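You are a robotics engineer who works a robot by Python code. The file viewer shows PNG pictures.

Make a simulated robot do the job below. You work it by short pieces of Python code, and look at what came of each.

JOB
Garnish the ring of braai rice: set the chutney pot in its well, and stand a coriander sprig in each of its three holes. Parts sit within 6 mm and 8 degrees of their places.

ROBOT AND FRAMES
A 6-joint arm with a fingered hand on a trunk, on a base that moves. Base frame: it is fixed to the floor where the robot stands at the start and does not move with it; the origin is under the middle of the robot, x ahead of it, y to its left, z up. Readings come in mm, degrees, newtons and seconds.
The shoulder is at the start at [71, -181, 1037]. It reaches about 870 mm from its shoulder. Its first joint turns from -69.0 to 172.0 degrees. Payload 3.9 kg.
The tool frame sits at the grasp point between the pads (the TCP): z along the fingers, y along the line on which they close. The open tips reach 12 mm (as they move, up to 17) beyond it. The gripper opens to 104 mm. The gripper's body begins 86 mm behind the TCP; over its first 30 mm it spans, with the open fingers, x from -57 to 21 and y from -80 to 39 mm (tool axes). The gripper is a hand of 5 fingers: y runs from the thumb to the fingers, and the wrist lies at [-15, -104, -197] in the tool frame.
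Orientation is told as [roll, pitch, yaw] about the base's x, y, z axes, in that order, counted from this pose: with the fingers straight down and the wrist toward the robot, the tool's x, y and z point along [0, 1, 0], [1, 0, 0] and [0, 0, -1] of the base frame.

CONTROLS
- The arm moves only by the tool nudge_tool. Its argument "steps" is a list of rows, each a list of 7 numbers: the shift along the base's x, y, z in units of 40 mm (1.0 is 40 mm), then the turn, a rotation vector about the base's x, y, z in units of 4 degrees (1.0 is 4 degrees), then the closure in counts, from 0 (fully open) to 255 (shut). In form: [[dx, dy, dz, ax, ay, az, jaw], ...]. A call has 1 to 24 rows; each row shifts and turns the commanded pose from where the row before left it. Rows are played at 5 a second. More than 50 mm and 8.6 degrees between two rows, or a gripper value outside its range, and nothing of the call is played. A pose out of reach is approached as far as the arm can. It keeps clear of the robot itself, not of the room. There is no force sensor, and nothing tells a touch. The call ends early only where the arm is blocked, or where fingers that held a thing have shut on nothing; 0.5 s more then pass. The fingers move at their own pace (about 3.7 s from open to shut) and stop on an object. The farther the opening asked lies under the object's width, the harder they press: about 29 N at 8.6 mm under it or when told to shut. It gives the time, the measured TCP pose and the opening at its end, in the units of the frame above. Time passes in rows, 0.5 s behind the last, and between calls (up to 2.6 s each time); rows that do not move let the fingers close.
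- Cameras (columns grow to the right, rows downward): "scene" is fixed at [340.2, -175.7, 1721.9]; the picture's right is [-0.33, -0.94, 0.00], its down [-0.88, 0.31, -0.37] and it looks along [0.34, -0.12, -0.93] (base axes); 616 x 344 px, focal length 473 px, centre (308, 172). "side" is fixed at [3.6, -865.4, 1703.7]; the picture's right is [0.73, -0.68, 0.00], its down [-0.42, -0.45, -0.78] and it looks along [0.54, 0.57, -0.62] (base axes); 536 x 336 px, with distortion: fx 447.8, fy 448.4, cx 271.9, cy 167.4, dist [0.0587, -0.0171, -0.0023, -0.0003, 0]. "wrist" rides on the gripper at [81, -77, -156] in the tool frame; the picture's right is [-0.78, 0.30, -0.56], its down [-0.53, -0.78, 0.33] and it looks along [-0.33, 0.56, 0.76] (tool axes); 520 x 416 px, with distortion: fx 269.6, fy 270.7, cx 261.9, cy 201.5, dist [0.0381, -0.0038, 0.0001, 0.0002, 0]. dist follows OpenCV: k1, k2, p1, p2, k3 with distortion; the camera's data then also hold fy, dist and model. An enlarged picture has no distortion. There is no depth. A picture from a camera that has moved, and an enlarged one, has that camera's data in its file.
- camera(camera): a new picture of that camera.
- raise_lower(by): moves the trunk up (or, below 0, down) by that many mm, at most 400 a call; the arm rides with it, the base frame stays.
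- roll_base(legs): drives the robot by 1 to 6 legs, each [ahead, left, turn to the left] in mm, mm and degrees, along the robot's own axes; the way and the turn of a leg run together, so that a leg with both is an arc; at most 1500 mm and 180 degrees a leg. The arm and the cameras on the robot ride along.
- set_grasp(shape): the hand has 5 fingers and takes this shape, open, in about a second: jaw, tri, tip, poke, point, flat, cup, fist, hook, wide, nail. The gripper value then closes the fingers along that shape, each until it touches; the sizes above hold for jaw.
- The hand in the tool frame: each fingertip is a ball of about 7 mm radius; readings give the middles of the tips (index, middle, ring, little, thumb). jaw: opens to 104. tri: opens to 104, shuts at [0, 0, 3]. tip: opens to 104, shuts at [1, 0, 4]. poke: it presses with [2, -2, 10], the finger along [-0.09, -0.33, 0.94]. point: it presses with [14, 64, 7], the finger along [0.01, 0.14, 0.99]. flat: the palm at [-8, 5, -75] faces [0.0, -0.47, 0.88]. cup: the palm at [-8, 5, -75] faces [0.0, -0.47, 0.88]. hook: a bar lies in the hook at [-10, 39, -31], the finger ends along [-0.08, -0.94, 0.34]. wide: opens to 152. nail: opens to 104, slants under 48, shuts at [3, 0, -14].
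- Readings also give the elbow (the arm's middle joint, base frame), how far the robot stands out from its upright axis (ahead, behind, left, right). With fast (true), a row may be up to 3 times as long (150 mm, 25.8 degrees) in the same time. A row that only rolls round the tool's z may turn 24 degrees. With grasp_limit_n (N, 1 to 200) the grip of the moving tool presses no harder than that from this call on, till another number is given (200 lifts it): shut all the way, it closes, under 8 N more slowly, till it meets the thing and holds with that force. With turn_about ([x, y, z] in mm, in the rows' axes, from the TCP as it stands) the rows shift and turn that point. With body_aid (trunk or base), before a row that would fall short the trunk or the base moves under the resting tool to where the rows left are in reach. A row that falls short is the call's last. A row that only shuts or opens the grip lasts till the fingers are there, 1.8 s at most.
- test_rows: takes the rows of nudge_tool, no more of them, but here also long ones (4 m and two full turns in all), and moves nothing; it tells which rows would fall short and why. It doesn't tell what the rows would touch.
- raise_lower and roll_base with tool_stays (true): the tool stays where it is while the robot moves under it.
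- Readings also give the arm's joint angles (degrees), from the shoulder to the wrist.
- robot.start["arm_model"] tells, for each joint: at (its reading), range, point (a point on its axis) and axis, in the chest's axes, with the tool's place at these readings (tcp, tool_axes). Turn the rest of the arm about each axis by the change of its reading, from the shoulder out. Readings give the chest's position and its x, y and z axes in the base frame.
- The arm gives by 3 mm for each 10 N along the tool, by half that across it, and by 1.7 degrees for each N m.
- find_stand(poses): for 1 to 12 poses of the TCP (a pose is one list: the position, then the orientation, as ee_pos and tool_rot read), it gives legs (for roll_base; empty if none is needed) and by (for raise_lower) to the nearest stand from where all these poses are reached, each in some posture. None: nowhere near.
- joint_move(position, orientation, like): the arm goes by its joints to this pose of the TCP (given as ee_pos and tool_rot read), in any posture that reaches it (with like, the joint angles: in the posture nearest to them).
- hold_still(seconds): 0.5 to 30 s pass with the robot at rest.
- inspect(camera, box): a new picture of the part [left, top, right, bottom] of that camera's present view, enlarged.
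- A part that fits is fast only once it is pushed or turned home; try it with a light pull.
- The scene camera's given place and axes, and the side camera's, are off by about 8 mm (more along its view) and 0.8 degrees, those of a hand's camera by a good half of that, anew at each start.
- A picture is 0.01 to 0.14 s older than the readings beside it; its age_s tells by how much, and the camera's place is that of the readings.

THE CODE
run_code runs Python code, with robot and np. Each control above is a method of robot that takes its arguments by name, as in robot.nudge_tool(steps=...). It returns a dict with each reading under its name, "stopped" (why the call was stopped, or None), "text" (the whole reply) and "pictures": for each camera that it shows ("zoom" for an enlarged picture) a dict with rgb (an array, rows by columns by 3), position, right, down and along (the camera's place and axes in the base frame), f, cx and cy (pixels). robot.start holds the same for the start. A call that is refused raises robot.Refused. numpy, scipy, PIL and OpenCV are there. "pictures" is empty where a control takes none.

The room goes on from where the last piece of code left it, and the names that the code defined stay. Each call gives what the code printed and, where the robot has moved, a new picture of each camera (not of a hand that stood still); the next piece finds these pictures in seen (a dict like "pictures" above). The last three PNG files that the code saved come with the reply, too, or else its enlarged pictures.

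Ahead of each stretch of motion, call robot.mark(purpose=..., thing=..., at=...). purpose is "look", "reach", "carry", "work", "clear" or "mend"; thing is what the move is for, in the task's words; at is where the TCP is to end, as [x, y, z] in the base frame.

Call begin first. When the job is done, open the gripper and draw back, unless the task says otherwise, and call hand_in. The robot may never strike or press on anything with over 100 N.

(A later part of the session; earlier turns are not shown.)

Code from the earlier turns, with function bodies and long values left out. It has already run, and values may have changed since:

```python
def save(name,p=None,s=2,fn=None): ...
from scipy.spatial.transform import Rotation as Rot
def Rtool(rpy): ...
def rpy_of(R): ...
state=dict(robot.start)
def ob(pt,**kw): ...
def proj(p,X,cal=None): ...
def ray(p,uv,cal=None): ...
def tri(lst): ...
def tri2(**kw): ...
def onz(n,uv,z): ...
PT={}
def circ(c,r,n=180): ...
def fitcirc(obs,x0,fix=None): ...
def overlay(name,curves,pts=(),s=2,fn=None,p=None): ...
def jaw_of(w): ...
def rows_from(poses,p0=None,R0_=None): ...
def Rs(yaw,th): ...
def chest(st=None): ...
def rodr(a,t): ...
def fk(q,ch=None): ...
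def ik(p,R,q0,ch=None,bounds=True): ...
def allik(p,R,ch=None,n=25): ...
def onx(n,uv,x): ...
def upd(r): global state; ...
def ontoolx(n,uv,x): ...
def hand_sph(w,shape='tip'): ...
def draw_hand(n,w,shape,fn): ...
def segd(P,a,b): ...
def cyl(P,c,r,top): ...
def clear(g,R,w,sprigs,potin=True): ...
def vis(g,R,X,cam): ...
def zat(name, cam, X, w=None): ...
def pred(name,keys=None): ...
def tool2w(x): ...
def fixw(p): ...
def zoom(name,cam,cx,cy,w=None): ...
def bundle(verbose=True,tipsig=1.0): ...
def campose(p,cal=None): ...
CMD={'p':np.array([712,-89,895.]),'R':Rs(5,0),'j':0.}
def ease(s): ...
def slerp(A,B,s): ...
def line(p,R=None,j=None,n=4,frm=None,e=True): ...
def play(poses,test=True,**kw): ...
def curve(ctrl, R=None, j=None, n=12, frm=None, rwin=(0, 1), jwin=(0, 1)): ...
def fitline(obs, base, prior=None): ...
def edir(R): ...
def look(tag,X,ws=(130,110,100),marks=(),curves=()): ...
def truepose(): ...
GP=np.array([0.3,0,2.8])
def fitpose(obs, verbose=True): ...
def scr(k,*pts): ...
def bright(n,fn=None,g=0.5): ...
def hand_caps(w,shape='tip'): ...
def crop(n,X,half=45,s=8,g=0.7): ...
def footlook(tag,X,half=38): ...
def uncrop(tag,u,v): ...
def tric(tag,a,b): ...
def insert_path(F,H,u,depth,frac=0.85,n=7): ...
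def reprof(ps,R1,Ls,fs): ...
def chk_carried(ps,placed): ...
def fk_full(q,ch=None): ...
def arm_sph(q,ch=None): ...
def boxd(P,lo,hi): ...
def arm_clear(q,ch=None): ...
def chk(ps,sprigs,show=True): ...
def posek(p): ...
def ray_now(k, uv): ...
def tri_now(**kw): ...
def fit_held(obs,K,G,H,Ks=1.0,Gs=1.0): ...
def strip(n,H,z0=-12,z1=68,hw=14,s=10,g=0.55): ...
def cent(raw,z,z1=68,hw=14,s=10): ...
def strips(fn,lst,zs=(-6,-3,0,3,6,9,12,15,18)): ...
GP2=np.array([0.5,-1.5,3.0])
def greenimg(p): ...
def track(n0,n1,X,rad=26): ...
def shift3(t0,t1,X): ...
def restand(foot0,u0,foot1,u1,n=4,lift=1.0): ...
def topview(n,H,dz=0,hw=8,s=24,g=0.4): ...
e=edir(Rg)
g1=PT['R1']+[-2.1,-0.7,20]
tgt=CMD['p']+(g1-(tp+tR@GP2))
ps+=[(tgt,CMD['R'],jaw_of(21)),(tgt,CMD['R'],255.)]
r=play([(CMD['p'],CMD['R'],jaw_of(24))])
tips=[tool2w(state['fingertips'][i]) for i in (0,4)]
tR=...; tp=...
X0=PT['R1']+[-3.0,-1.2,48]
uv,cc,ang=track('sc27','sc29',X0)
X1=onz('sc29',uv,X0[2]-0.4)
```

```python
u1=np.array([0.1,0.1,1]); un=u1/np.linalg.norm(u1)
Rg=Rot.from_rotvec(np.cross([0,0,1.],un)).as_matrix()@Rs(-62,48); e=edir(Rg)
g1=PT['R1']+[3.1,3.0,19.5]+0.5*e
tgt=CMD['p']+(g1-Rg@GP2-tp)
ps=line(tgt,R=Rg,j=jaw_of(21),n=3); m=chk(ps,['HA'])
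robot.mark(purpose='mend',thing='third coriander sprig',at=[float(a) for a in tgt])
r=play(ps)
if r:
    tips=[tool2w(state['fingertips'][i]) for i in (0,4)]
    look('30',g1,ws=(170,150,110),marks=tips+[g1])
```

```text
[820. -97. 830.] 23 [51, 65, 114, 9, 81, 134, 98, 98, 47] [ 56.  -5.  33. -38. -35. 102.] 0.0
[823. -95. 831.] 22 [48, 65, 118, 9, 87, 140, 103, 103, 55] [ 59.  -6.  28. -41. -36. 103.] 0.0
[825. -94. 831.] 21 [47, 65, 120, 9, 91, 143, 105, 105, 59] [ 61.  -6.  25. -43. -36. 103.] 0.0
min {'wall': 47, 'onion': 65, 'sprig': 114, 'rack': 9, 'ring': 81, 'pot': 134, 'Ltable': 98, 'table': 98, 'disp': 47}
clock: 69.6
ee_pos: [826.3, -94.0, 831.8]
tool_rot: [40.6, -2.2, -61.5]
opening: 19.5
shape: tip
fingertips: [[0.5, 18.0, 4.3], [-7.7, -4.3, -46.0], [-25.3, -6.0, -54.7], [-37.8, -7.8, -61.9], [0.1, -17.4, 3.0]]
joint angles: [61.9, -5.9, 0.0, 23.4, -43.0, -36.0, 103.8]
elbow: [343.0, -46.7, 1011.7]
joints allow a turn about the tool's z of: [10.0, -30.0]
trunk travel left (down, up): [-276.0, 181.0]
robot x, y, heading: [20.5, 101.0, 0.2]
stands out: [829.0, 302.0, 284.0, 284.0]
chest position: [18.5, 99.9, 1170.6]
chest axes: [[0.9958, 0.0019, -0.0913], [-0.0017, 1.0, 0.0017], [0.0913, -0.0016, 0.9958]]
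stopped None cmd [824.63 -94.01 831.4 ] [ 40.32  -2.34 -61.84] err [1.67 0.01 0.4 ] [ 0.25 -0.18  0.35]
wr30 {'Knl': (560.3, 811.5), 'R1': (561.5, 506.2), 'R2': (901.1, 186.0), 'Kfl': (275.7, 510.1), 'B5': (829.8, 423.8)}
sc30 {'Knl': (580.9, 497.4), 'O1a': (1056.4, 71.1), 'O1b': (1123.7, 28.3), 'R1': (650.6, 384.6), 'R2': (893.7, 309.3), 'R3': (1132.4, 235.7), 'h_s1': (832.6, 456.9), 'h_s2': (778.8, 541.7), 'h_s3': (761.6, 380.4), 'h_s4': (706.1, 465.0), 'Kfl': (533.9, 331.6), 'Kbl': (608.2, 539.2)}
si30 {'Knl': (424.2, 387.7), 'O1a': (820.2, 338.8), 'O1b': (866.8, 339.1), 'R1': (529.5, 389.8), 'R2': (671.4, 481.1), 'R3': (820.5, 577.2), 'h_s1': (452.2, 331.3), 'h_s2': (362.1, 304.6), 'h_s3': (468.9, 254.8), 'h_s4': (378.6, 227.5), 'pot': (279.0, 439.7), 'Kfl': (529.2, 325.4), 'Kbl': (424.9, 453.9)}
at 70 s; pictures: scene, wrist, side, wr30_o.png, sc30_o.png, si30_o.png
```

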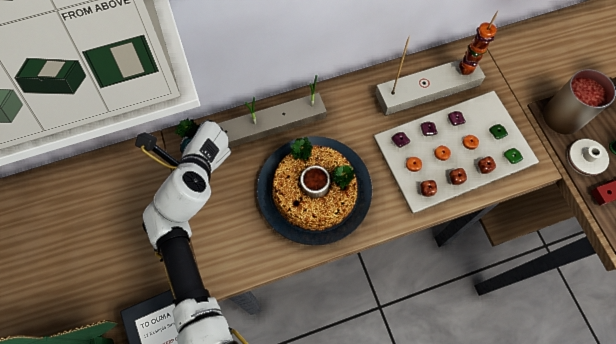

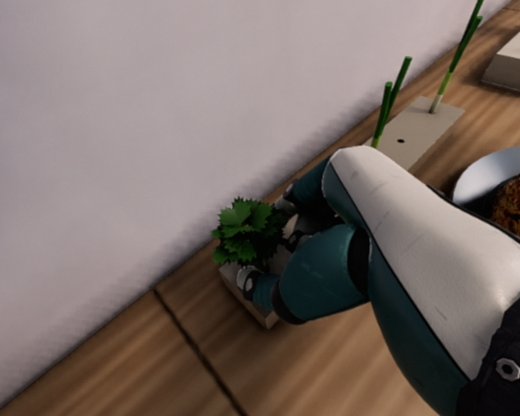

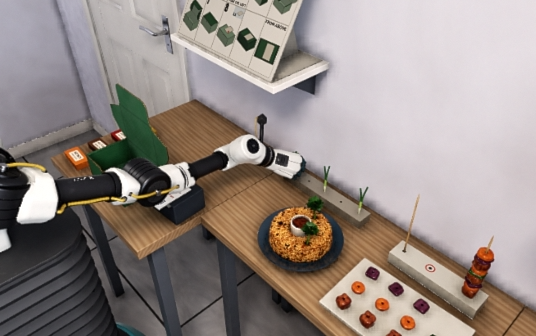

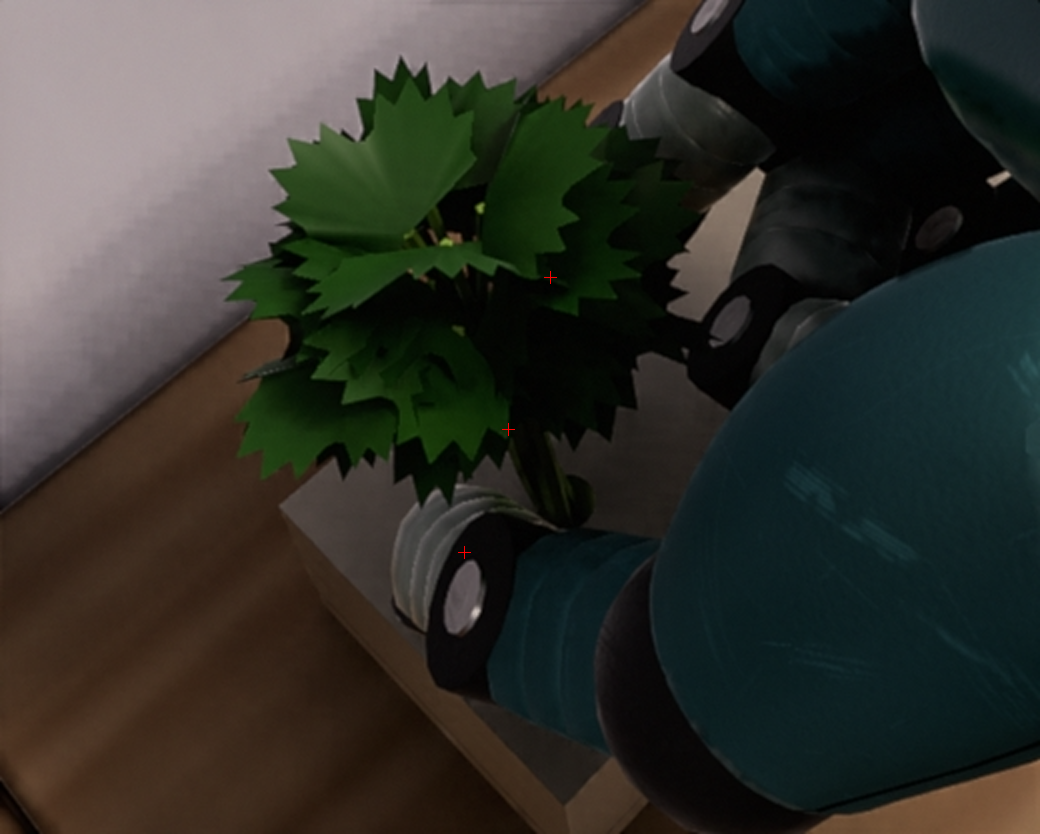

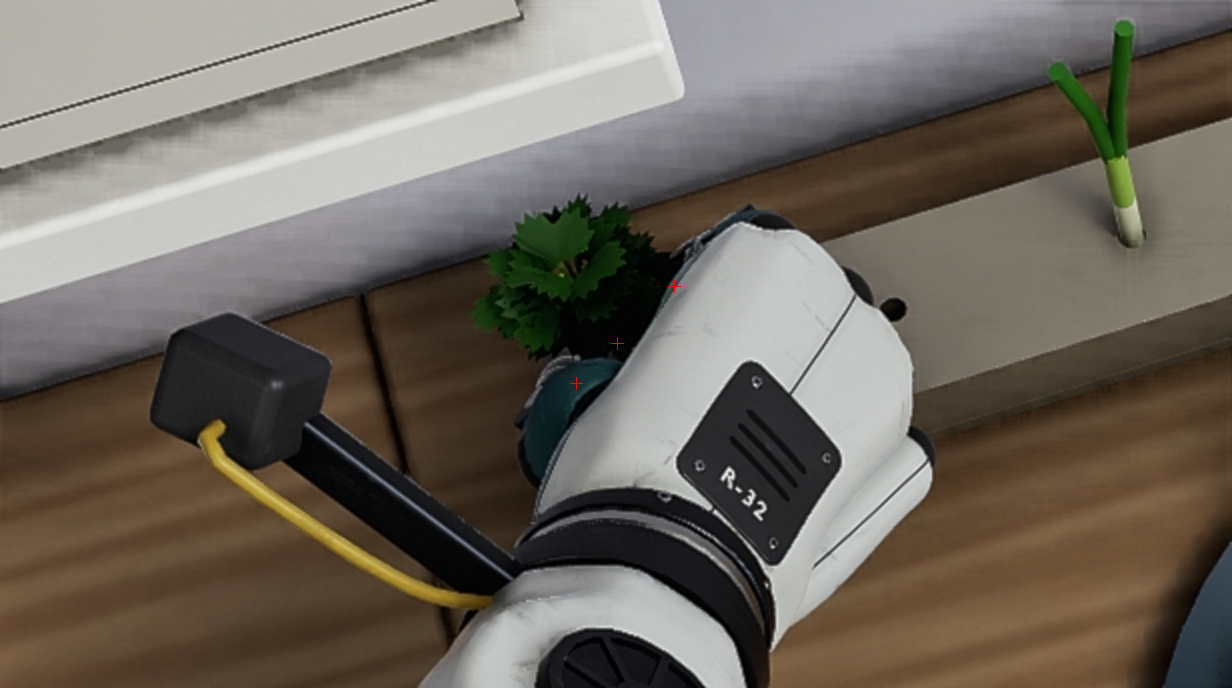

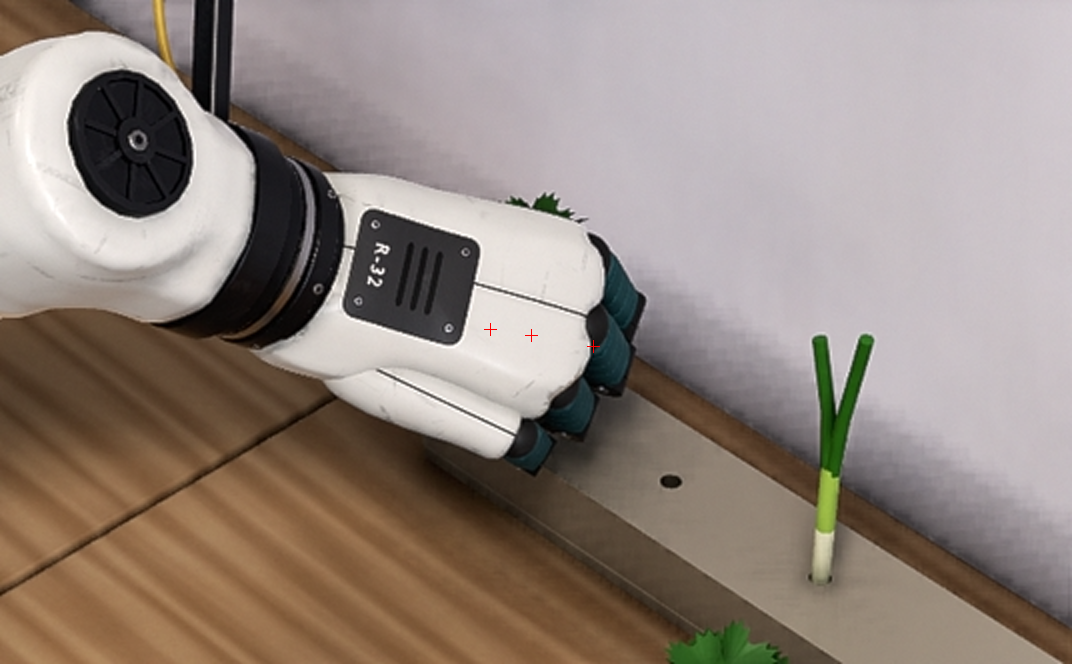

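```python
tp,tR=fitpose(scr('sc30',(827,458),(773,542),(756,381),(700,466))+scr('si30',(448.5,328),(358.5,301),(465.5,252),(375,224))+[('Kfl','wr30',(279,507)),('Knl','wr30',(567,805))])
gs=PT['R1']+[3.1,3.0,19.5]; pc=tp+tR@GP2; s=gs+un*((pc-gs)@un); ee_=np.cross(tR[:,1],un); ee_*=np.sign(ee_@e)
print('stem - pinch: along e',(s-pc)@ee_,'along y',(s-pc)@tR[:,1],'height',pc[2]-PT['R1'][2])
if -1.3<(s-pc)@ee_<0.3:
    robot.mark(purpose='mend',thing='third coriander sprig',at=[float(a) for a in CMD['p']])
    r=play([(CMD['p'],CMD['R'],255.)],grasp_limit_n=4)
    tips=[tool2w(state['fingertips'][i]) for i in (0,4)]
    look('31',g1,ws=(170,150,110),marks=tips+[g1])
```

```text
d [-0.21  0.93  0.61 -0.08  0.04 -0.11] maxres 0.2757572155241604 true [826.09 -93.07 832.41] true-cmd [1.46 0.95 1.01] [ 0.17 -0.13  0.24]
stem - pinch: along e -1.3735997301200662 along y -0.49679219679592673 height 19.55676622700355
at 70 s; pictures: none, as the robot has not moved
```

```python
robot.mark(purpose='mend',thing='third coriander sprig',at=[float(a) for a in CMD['p']])
r=play([(CMD['p'],CMD['R'],255.)],grasp_limit_n=4)
tips=[tool2w(state['fingertips'][i]) for i in (0,4)]
look('31',g1,ws=(170,150,110),marks=tips+[g1])
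```

```text
clock: 71.3
ee_pos: [826.2, -94.4, 831.5]
tool_rot: [40.4, -2.2, -61.7]
opening: 4.4
shape: tip
fingertips: [[1.3, 5.9, 3.9], [-7.7, -4.3, -53.5], [-25.3, -6.0, -61.3], [-35.6, -6.9, -67.2], [0.4, -11.1, 3.1]]
joint angles: [62.0, -5.9, 0.0, 23.2, -43.0, -36.2, 103.7]
elbow: [345.5, -44.0, 1014.0]
joints allow a turn about the tool's z of: [10.0, -30.0]
trunk travel left (down, up): [-276.0, 181.0]
robot x, y, heading: [20.5, 101.0, 0.2]
stands out: [823.0, 302.0, 284.0, 284.0]
chest position: [18.6, 100.1, 1170.6]
chest axes: [[0.9958, 0.002, -0.0914], [-0.0018, 1.0, 0.0017], [0.0914, -0.0015, 0.9958]]
stopped None cmd [824.63 -94.01 831.4 ] [ 40.32  -2.34 -61.84] err [ 1.57 -0.39  0.1 ] [ 0.16 -0.    0.15]
wr31 {'Knl': (563.2, 812.6), 'R1': (563.7, 506.6), 'R2': (902.7, 185.4), 'Kfl': (277.2, 511.1), 'B5': (823.0, 420.4)}
sc31 {'Knl': (580.9, 497.4), 'O1a': (1056.4, 71.1), 'O1b': (1123.7, 28.3), 'R1': (650.6, 384.6), 'R2': (893.7, 309.3), 'R3': (1132.4, 235.7), 'h_s1': (832.5, 457.0), 'h_s2': (778.2, 541.5), 'h_s3': (761.6, 380.3), 'h_s4': (705.5, 464.6), 'Kfl': (533.9, 331.6), 'Kbl': (608.2, 539.2)}
si31 {'Knl': (424.2, 387.7), 'O1a': (820.2, 338.8), 'O1b': (866.8, 339.1), 'R1': (529.5, 389.8), 'R2': (671.4, 481.1), 'R3': (820.5, 577.2), 'h_s1': (452.1, 331.2), 'h_s2': (362.0, 304.1), 'h_s3': (469.0, 254.8), 'h_s4': (378.8, 227.1), 'pot': (279.0, 439.7), 'Kfl': (529.2, 325.4), 'Kbl': (424.9, 453.9)}
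at 71 s; pictures: scene, wrist, side, wr31_o.png, sc31_o.png, si31_o.png
```

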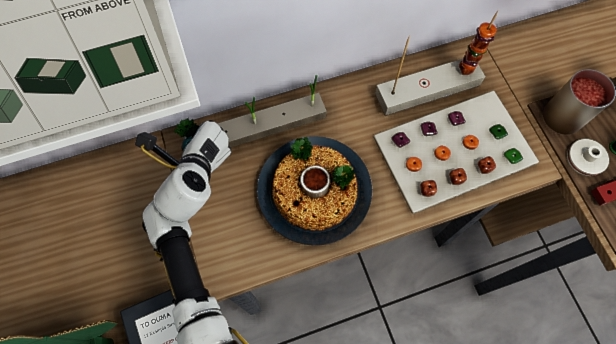

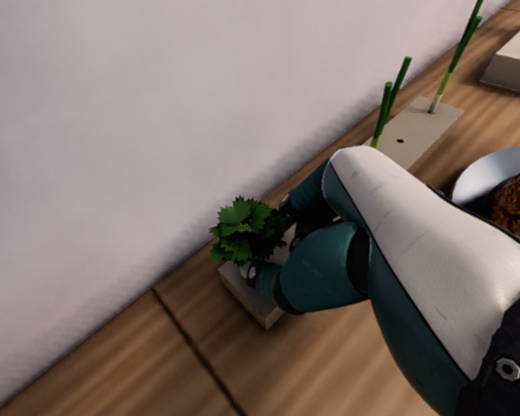

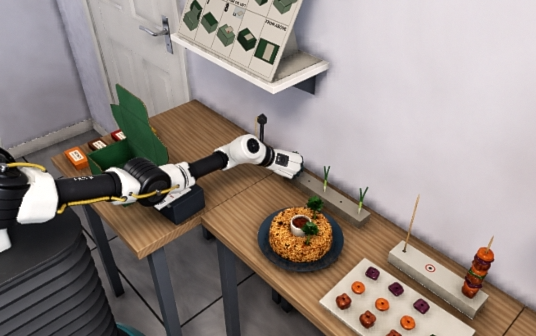

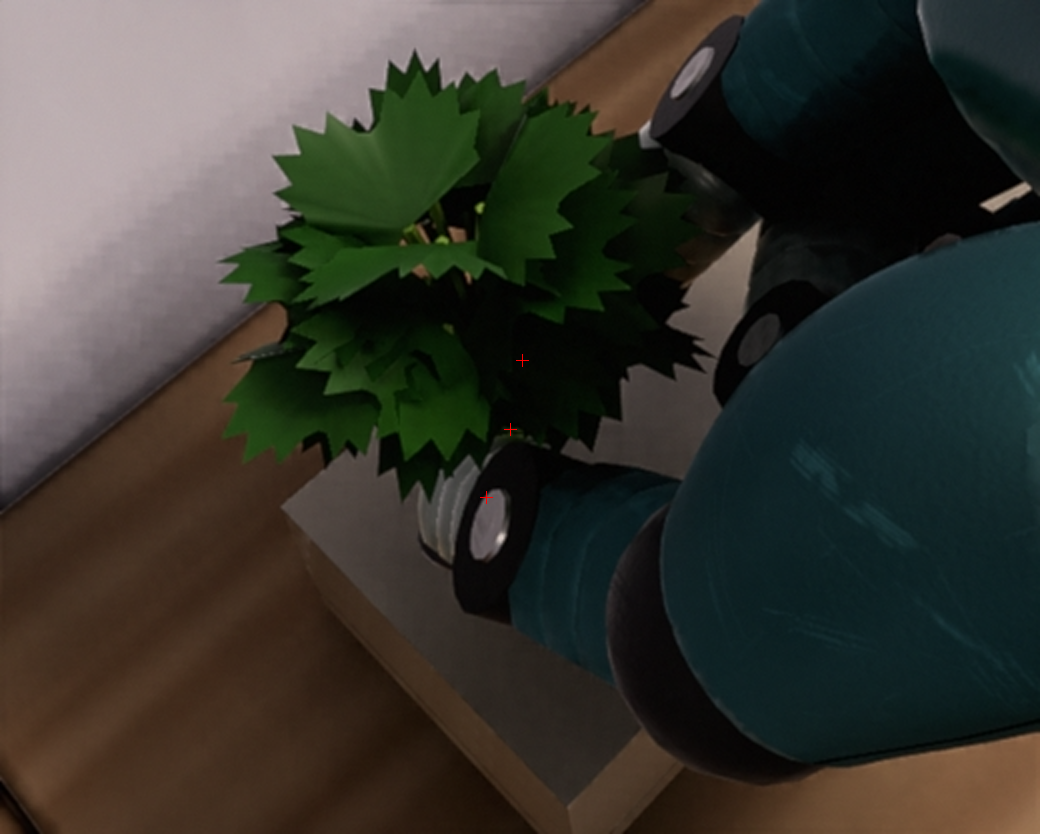

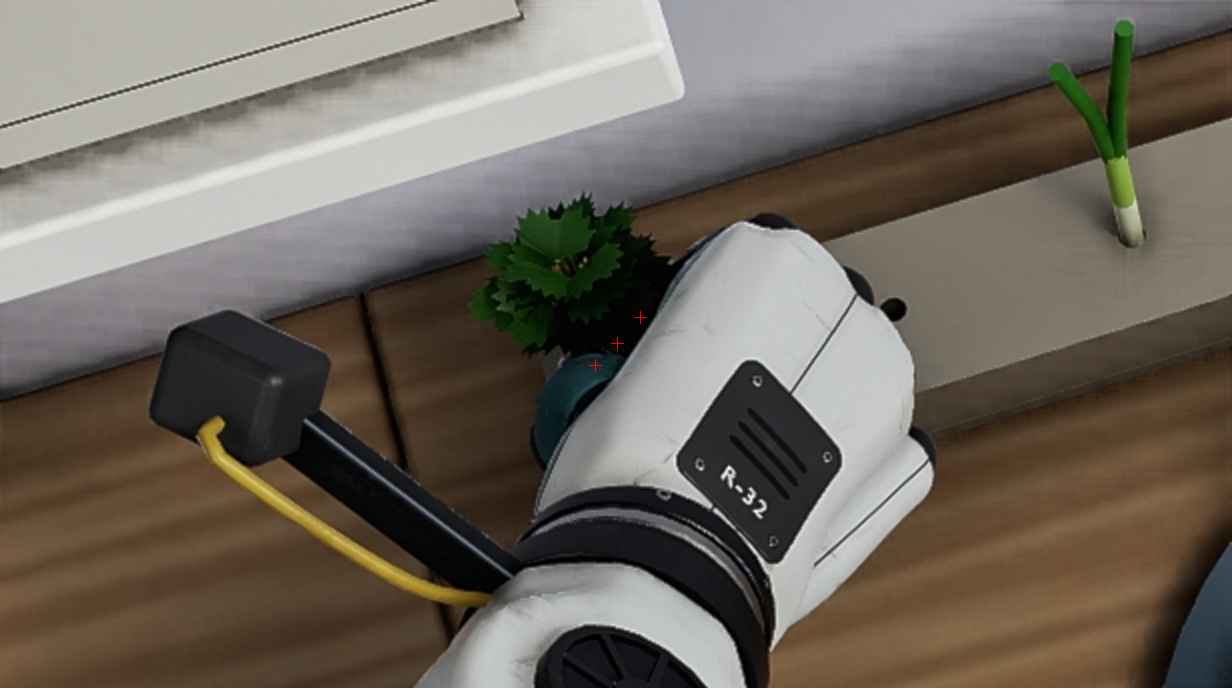

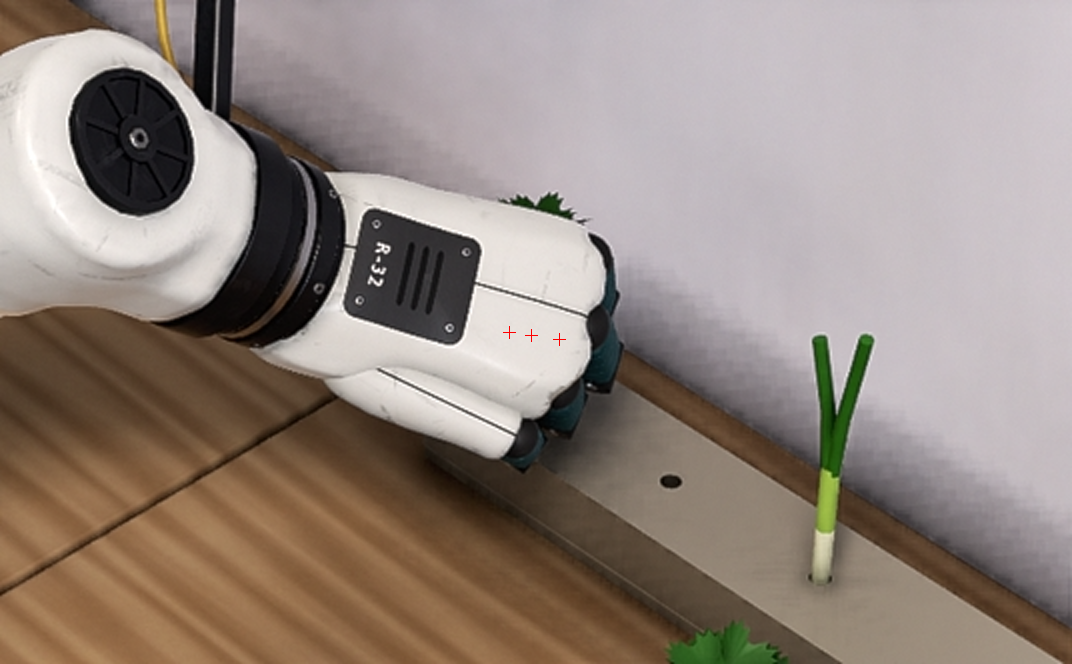

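```python
import inspect as _i
from PIL import Image
for c in ('scene','side','wrist'):
    r=robot.camera(camera=c); im=r['pictures'][c]['rgb']; Image.fromarray(np.asarray(im,dtype=np.uint8)).resize((im.shape[1]*2,im.shape[0]*2),Image.LANCZOS).save('now_'+c+'.png')
print(state.keys())
print(state['ee_pos'],state['tool_rot'],state['joint angles'])
print(un, GP, GP2)
print({k:np.round(v,1) for k,v in PT.items()})
Rp=Rs(-98,48)
hov=PT['HB']+[0,0,55]-Rp@GP2
p0=CMD['p']
ps=curve([p0+np.array([4,4,45.]),p0+np.array([4,4,95.]),(p0+hov)/2+[-20,20,70],hov+[0,12,32],hov],R=Rp,n=18,rwin=(0.12,0.9))
print(chk(ps,['HA','HC']),chk_carried(ps,['HA','HC']))
print(robot.test_rows(steps=rows_from(ps))['text'])
```

```text
dict_keys(['stopped', 'text', 'clock', 'ee_pos', 'tool_rot', 'opening', 'shape', 'fingertips', 'joint angles', 'elbow', 'trunk travel left (down, up)', 'robot x, y, heading', 'stands out', 'chest position', 'chest axes', 'pictures', 'arm_model', "joints allow a turn about the tool's z of", 'stopped in row 10'])
[826.2, -94.4, 831.5] [40.4, -2.2, -61.7] [62.0, -5.9, 0.0, 23.2, -43.0, -36.2, 103.7]
[0.1  0.1  0.99] [0.3 0.  2.8] [ 0.5 -1.5  3. ]
{'A1': array([ 624.4, -510.8,  804. ]), 'A2': array([ 627.5, -578.5,  804. ]), 'A3': array([ 630.8, -646.3,  804.1]), 'HA': array([ 700.1, -295.9,  832.9]), 'HB': array([ 614.9, -246.3,  832.8]), 'HC': array([ 614.5, -345. ,  832.8]), 'Kb': array([ 797.8, -378.4,  782.1]), 'Kfr': array([ 846.8, -378.6,  811. ]), 'Knl': array([797.9, -69.2, 811. ]), 'Knr': array([ 797.2, -378.3,  810.8]), 'M1': array([ 562.7, -513.6,  817.3]), 'M2': array([ 565.7, -581.5,  817.4]), 'O1a': array([ 823. , -214.7,  901.2]), 'O1b': array([ 822.7, -232.6,  911.5]), 'O2a': array([ 819.8, -348.7,  901.9]), 'O2b': array([ 828.7, -364.4,  911.2]), 'P1': array([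 686.6, -508.1,  803.2]), 'P2': array([ 689.2, -575.6,  803.3]), 'P3': array([ 692.6, -643.5,  803.2]), 'R1': array([822.9, -93.9, 810.8]), 'R2': array([ 822.8, -159. ,  810.9]), 'R3': array([ 822.5, -223.8,  810.9]), 'R4': array([ 822.3, -288.7,  810.9]), 'R5': array([ 822.2, -353.8,  811. ]), 'S1': array([ 786.8, -528.1,  820.4]), 'S2': array([ 786.8, -603.2,  820.5]), 'Sfl': array([ 816.5, -503.8,  820.4]), 'Snl': array([ 757. , -503.4,  820.2]), 'Snr': array([ 756.9, -737.3,  820.3]), 'h_s1': array([ -25.3,    0.2, -115.4]), 'h_s2': array([ -25.4,  -24.4, -133.7]), 'h_s3': array([  -1. ,    0.2, -115.4]), 'h_s4': array([  -1.1,  -24.5, -134.1]), 'pot': array([714.7, -88.2, 846.4]), 'Kfl': array([847.7, -69.3, 810.9]), 'B1': array([ 696.2, -113.7, 1191.5]), 'B2': array([ 733.7,  -68.6, 1257.6]), 'B3': array([ 733.8,  -94.6, 1258.1]), 'B4': array([ 715.6,  -94.1, 1223.3]), 'B5': array([ 696.4,   45.9, 1192.4]), 'Kbl': array([798.3, -69.7, 782.4])}
[825. -94. 835.] 0 [51, 65, 120, 13, 92, 143, 109, 109, 62] [ 61.  -6.  26. -42. -37. 102.] 0.0
[826. -93. 844.] 0 [51, 64, 121, 22, 96, 146, 119, 119, 69] [ 61.  -6.  28. -40. -39. 100.] 0.0
[827. -92. 858.] 0 [50, 66, 122, 37, 104, 150, 135, 135, 81] [ 61.  -6.  31. -39. -41.  98.] 0.0
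[828. -91. 878.] 0 [48, 70, 127, 56, 116, 158, 156, 156, 93] [ 61.  -7.  34. -37. -44.  95.] 0.0
[829. -90. 901.] 0 [48, 78, 135, 79, 131, 168, 174, 174, 104] [ 62.  -8.  36. -39. -48.  98.] 0.0
[815. -96. 920.] 0 [62, 83, 134, 98, 136, 167, 164, 175, 98] [ 59.  -8.  45. -39. -54.  97.] 0.0
[ 790. -108.  926.] 0 [87, 88, 126, 105, 125, 154, 140, 166, 78] [ 54.  -9.  56. -40. -60.  96.] 0.0
[ 763. -121.  928.] 0 [114, 93, 120, 112, 112, 141, 119, 159, 63] [ 49.  -9.  64. -42. -64.  97.] 0.0
[ 736. -134.  929.] 0 [142, 103, 112, 122, 100, 126, 101, 155, 52] [ 45.  -9.  72. -44. -68.  98.] 0.0
[ 710. -150.  929.] 0 [169, 116, 103, 136, 92, 112, 87, 154, 47] [ 41.  -9.  78. -45. -71.  99.] 0.0
[ 685. -167.  928.] 0 [194, 132, 95, 151, 87, 102, 76, 154, 42] [ 38.  -8.  84. -46. -73. 100.] 0.0
[ 664. -185.  927.] 0 [216, 149, 85, 166, 83, 95, 70, 155, 41] [ 35.  -7.  88. -47. -76. 102.] 0.0
[ 645. -203.  924.] 0 [234, 166, 78, 178, 79, 84, 67, 157, 41] [ 33.  -6.  91. -47. -77. 104.] 0.0
[ 630. -220.  919.] 0 [249, 180, 73, 188, 74, 70, 67, 157, 43] [ 31.  -4.  93. -47. -79. 106.] 0.0
[ 619. -233.  911.] 0 [259, 189, 70, 193, 65, 58, 65, 152, 45] [ 29.  -2.  94. -46. -79. 108.] 0.0
[ 614. -242.  901.] 0 [265, 195, 61, 193, 56, 46, 65, 147, 46] [ 27.  -1.  95. -45. -78. 109.] 0.0
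[ 612. -246.  892.] 0 [266, 196, 55, 191, 47, 38, 66, 141, 47] [ 26.  -0.  95. -44. -77. 110.] 0.0
[ 612. -247.  889.] 0 [266, 196, 53, 189, 44, 35, 66, 138, 47] [ 26.   0.  94. -44. -77. 110.] 0.0
min {'wall': 48, 'onion': 64, 'sprig': 53, 'rack': 13, 'ring': 44, 'pot': 35, 'Ltable': 65, 'table': 109, 'disp': 41}
carried: leaves, stem, pot, ring [54.79 65.18 24.89  8.94]
13 8.939198074593946
every row is in reach
fingertips at the last pose, as now bent (base frame): [[616.0, -253.0, 889.0], [569.0, -236.0, 920.0], [552.0, -232.0, 913.0], [541.0, -229.0, 909.0], [617.0, -236.0, 889.0]]
at 71 s; pictures: scene, wrist, side, now_scene.png, now_side.png, now_wrist.png
```

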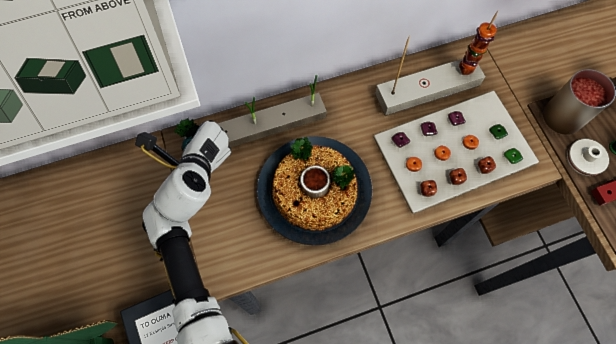

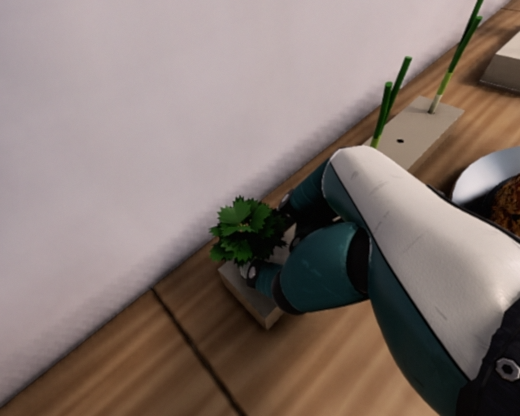

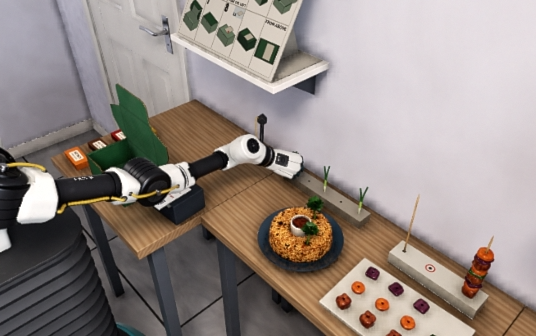

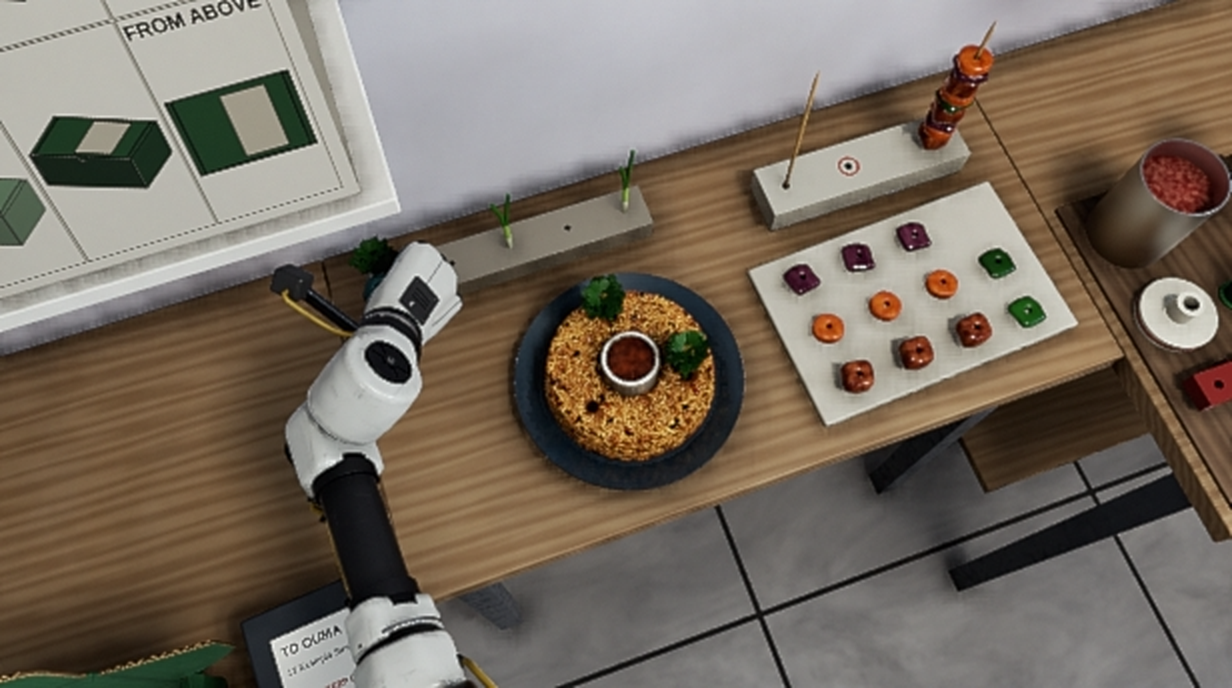

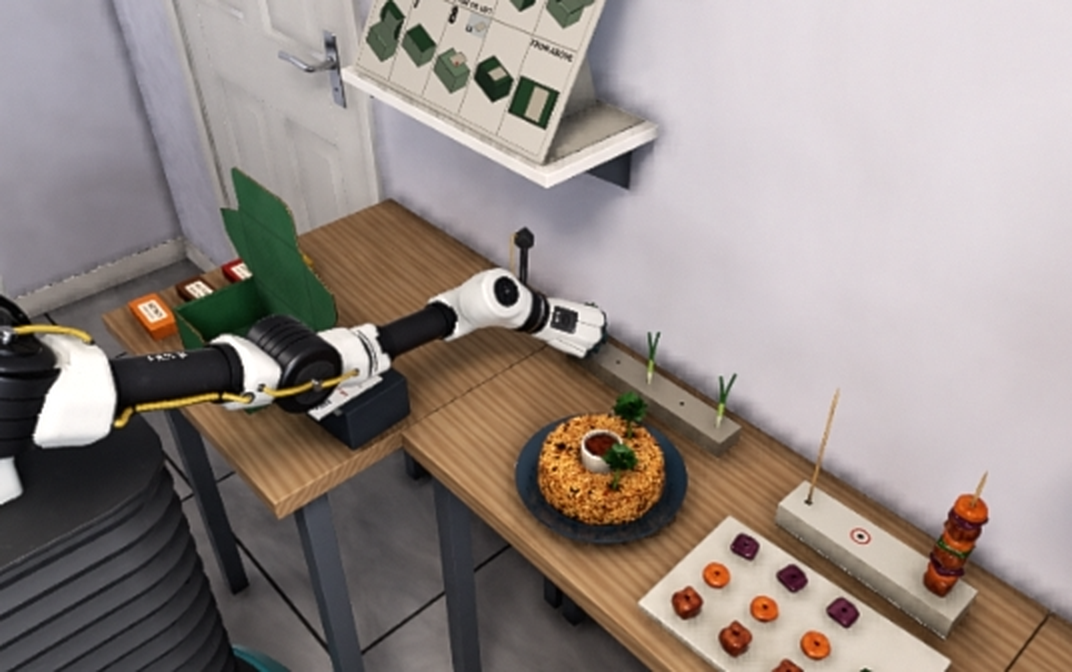

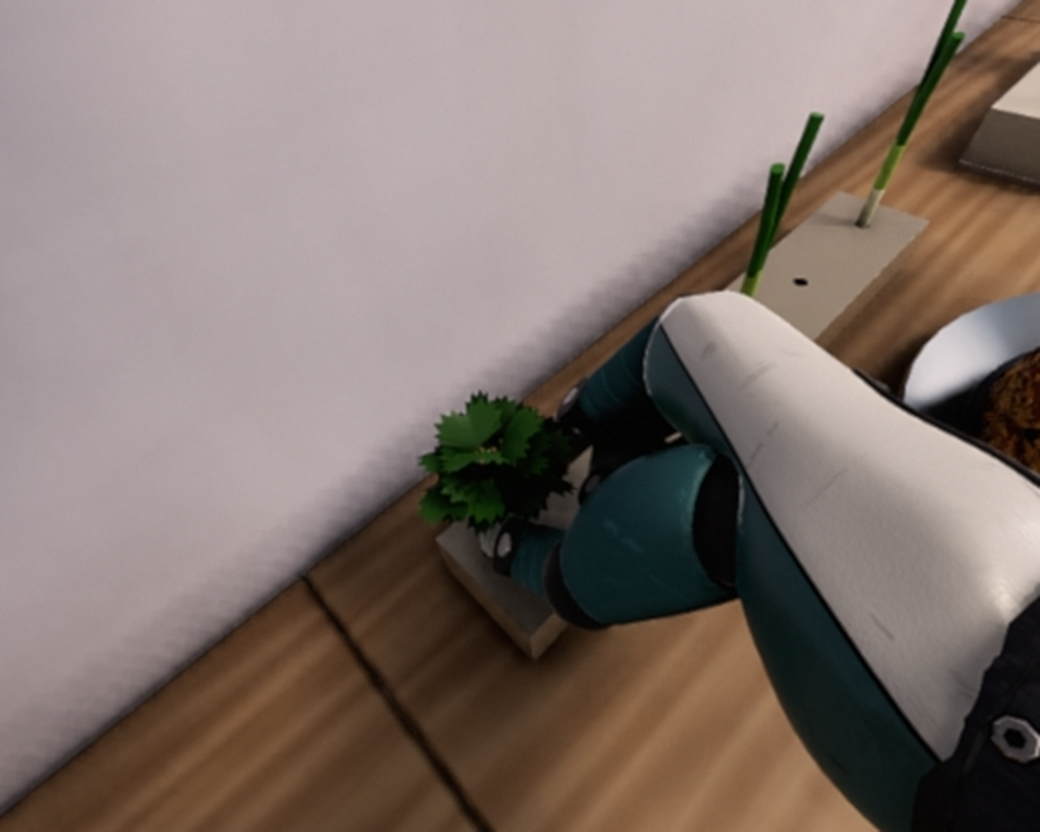

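```python
hov=PT['HB']+[0,0,53]-Rp@GP2-np.array([0.3,0.3,2.0])
ps=curve([p0+np.array([4,4,42.]),p0+np.array([5,5,85.]),(p0+hov)/2+[-20,20,62],hov+[0,12,30],hov],R=Rp,n=19,rwin=(0.12,0.9))
print(chk(ps,['HA','HC'],False),chk_carried(ps,['HA','HC']))
robot.mark(purpose='carry',thing='coriander sprig',at=[float(v) for v in hov-[0,0,38]])
r=play(ps)
print(r['opening'],r['fingertips'])
```

```text
min {'wall': 48, 'onion': 64, 'sprig': 52, 'rack': 13, 'ring': 40, 'pot': 31, 'Ltable': 66, 'table': 108, 'disp': 38}
carried: leaves, stem, pot, ring [52.87 64.88 24.79  4.94]
13 4.939198074593946
clock: 75.9
ee_pos: [612.5, -248.1, 887.5]
tool_rot: [48.0, 0.0, -98.0]
opening: 2.4
shape: tip
fingertips: [[1.3, 5.9, 3.9], [-7.8, -3.8, -53.6], [-25.3, -6.0, -61.3], [-37.7, -7.0, -66.9], [-0.8, -7.7, 1.8]]
joint angles: [26.2, -0.2, 0.0, 94.0, -44.5, -76.6, 109.9]
elbow: [201.6, -78.3, 868.1]
joints allow a turn about the tool's z of: [70.0, -250.0]
trunk travel left (down, up): [-276.0, 181.0]
robot x, y, heading: [20.5, 101.0, 0.2]
stands out: [608.0, 302.0, 284.0, 385.0]
chest position: [15.6, 99.1, 1169.7]
chest axes: [[0.9959, 0.0019, -0.0902], [-0.0017, 1.0, 0.0021], [0.0902, -0.002, 0.9959]]
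stopped None cmd [ 611.88 -247.77  885.4 ] [ 48.   0. -98.] err [ 0.62 -0.33  2.1 ] [-0.  0.  0.]
2.4 [[1.3, 5.9, 3.9], [-7.8, -3.8, -53.6], [-25.3, -6.0, -61.3], [-37.7, -7.0, -66.9], [-0.8, -7.7, 1.8]]
at 76 s; pictures: scene, wrist, side
```

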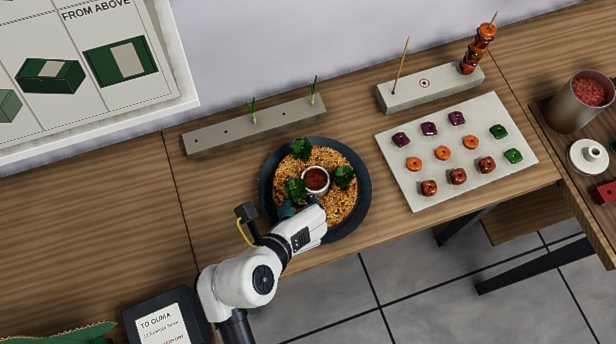

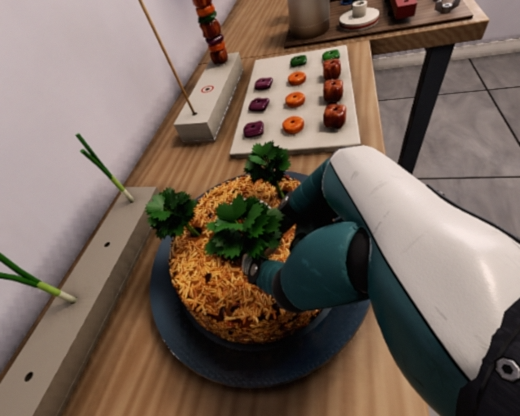

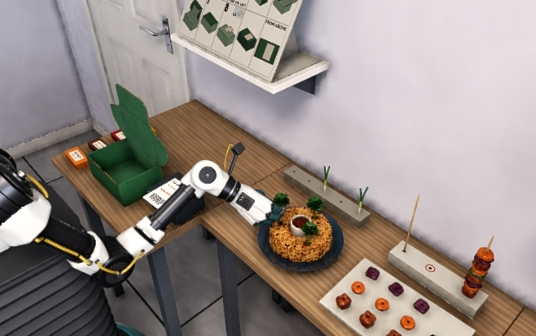

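```python
G=tool2w(GP2); print(G)
look('B3',G+[-25,10,-5],ws=(130,110,100),marks=[PT['HB']])
```

```text
[ 615.25 -246.97  885.86]
wrB3 {'HB': (337.1, 527.4)}
scB3 {'HB': (629.9, 286.2), 'HC': (1157.2, 110.6), 'h_s3': (741.1, 577.3), 'h_s4': (590.5, 682.7)}
siB3 {'HA': (991.7, 373.9), 'HB': (627.9, 434.0), 'HC': (903.4, 642.9), 'h_s1': (276.5, 281.1), 'h_s2': (169.5, 207.1), 'h_s3': (332.7, 196.8), 'h_s4': (223.5, 122.4)}
at 76 s; pictures: wrB3_o.png, scB3_o.png, siB3_o.png
```

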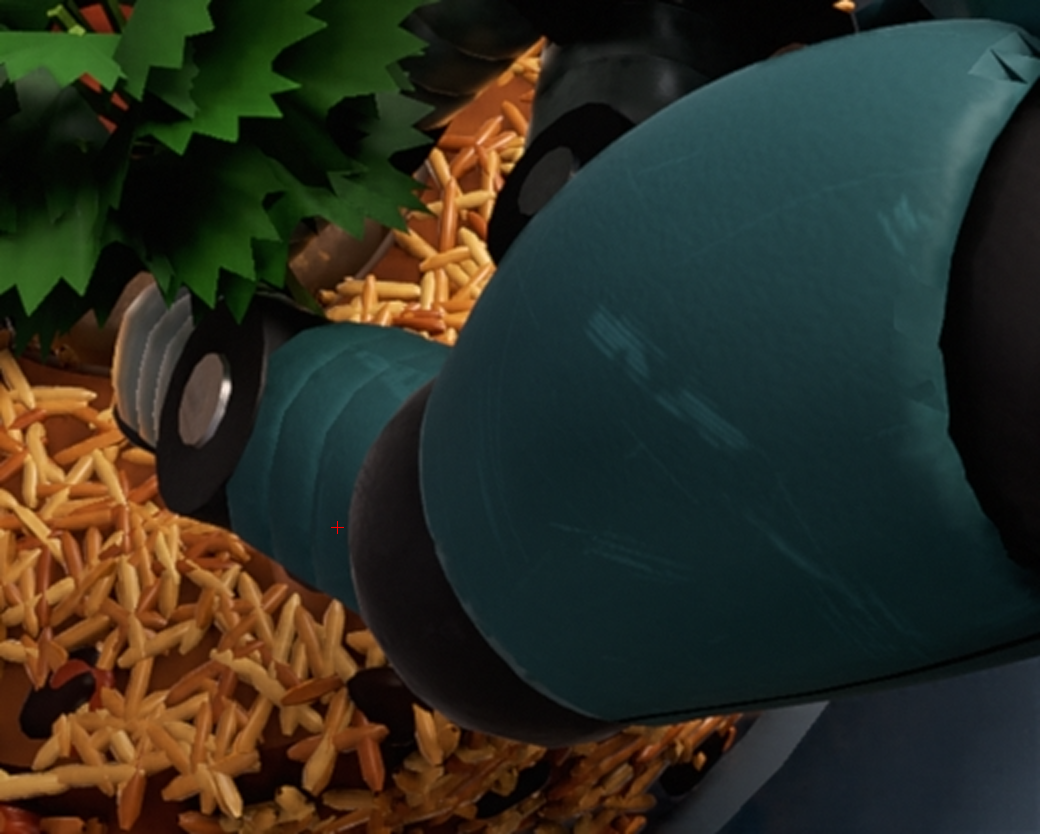

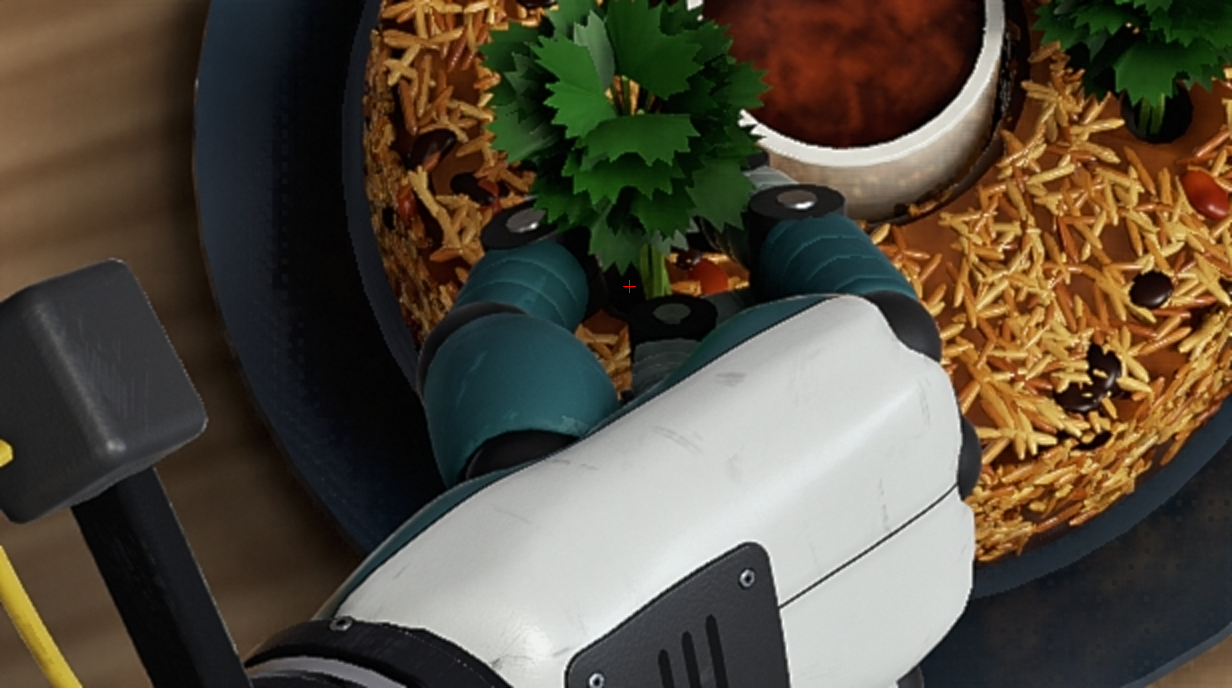

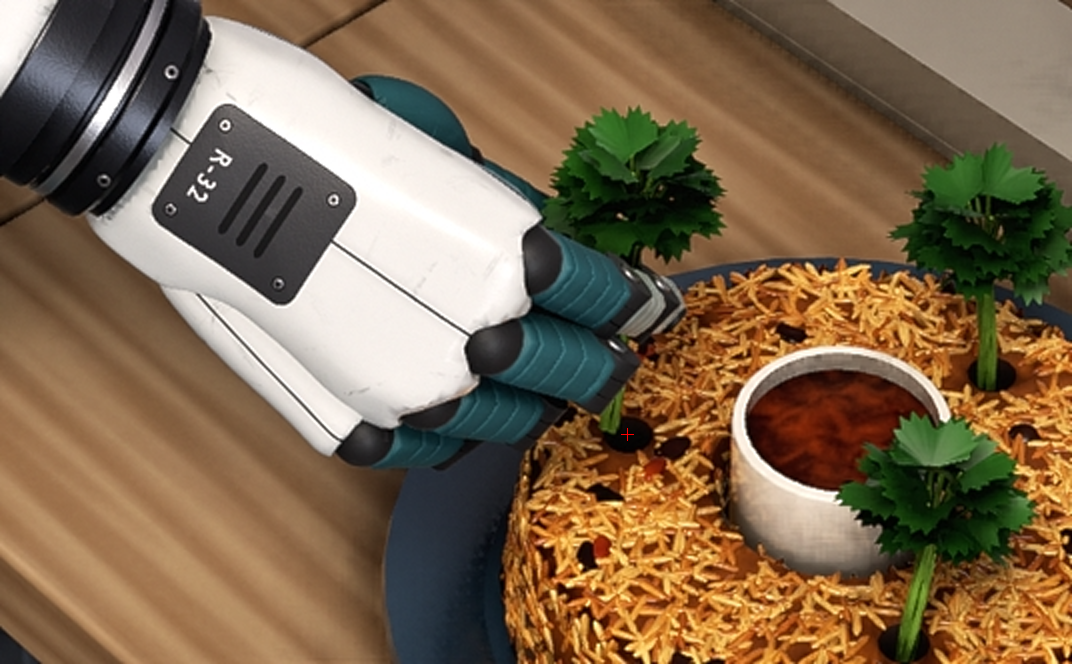

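```python
tp,tR=fitpose(scr('siB3',(278,284),(171,209.5),(333.5,200),(225,125.5))+scr('scB3',None,None,(747.5,578),(597,681)))
ft=np.array(state['fingertips']); Gt=(ft[0]+ft[4])/2; G=tp+tR@Gt; print(Gt,G)
footlook('B3f',PT['HB']+[0,0,25],half=44)
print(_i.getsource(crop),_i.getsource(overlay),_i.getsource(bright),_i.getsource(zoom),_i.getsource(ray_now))
zat('wrB3k','wrist',G+[0,0,15],110); save('wrB3k')
```

```text
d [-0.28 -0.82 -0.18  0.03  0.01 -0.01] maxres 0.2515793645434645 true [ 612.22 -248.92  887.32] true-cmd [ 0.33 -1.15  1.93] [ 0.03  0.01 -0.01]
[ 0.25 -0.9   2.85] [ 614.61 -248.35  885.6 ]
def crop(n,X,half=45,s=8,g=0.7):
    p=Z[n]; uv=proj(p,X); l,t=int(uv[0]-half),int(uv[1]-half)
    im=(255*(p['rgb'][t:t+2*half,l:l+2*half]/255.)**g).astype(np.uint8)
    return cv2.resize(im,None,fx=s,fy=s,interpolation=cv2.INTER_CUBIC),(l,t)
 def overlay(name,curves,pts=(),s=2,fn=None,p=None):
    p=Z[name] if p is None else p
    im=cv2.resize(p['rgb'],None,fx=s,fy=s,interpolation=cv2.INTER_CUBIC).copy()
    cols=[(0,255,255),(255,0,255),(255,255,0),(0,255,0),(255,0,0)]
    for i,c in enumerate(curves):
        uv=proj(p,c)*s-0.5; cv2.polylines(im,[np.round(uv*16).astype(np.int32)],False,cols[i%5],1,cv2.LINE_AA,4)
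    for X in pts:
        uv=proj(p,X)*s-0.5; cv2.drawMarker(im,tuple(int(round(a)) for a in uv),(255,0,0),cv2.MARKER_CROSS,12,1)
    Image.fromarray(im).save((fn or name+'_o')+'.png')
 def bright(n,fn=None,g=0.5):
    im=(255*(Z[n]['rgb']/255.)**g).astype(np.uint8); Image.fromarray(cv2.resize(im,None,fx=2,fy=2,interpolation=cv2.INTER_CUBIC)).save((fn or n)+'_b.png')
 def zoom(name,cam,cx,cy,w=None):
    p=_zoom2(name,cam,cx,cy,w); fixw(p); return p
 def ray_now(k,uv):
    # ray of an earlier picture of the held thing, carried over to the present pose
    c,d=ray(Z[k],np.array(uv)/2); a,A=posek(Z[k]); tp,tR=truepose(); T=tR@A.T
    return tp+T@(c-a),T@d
at 76 s; pictures: footB3f.png, wrB3k.png
```

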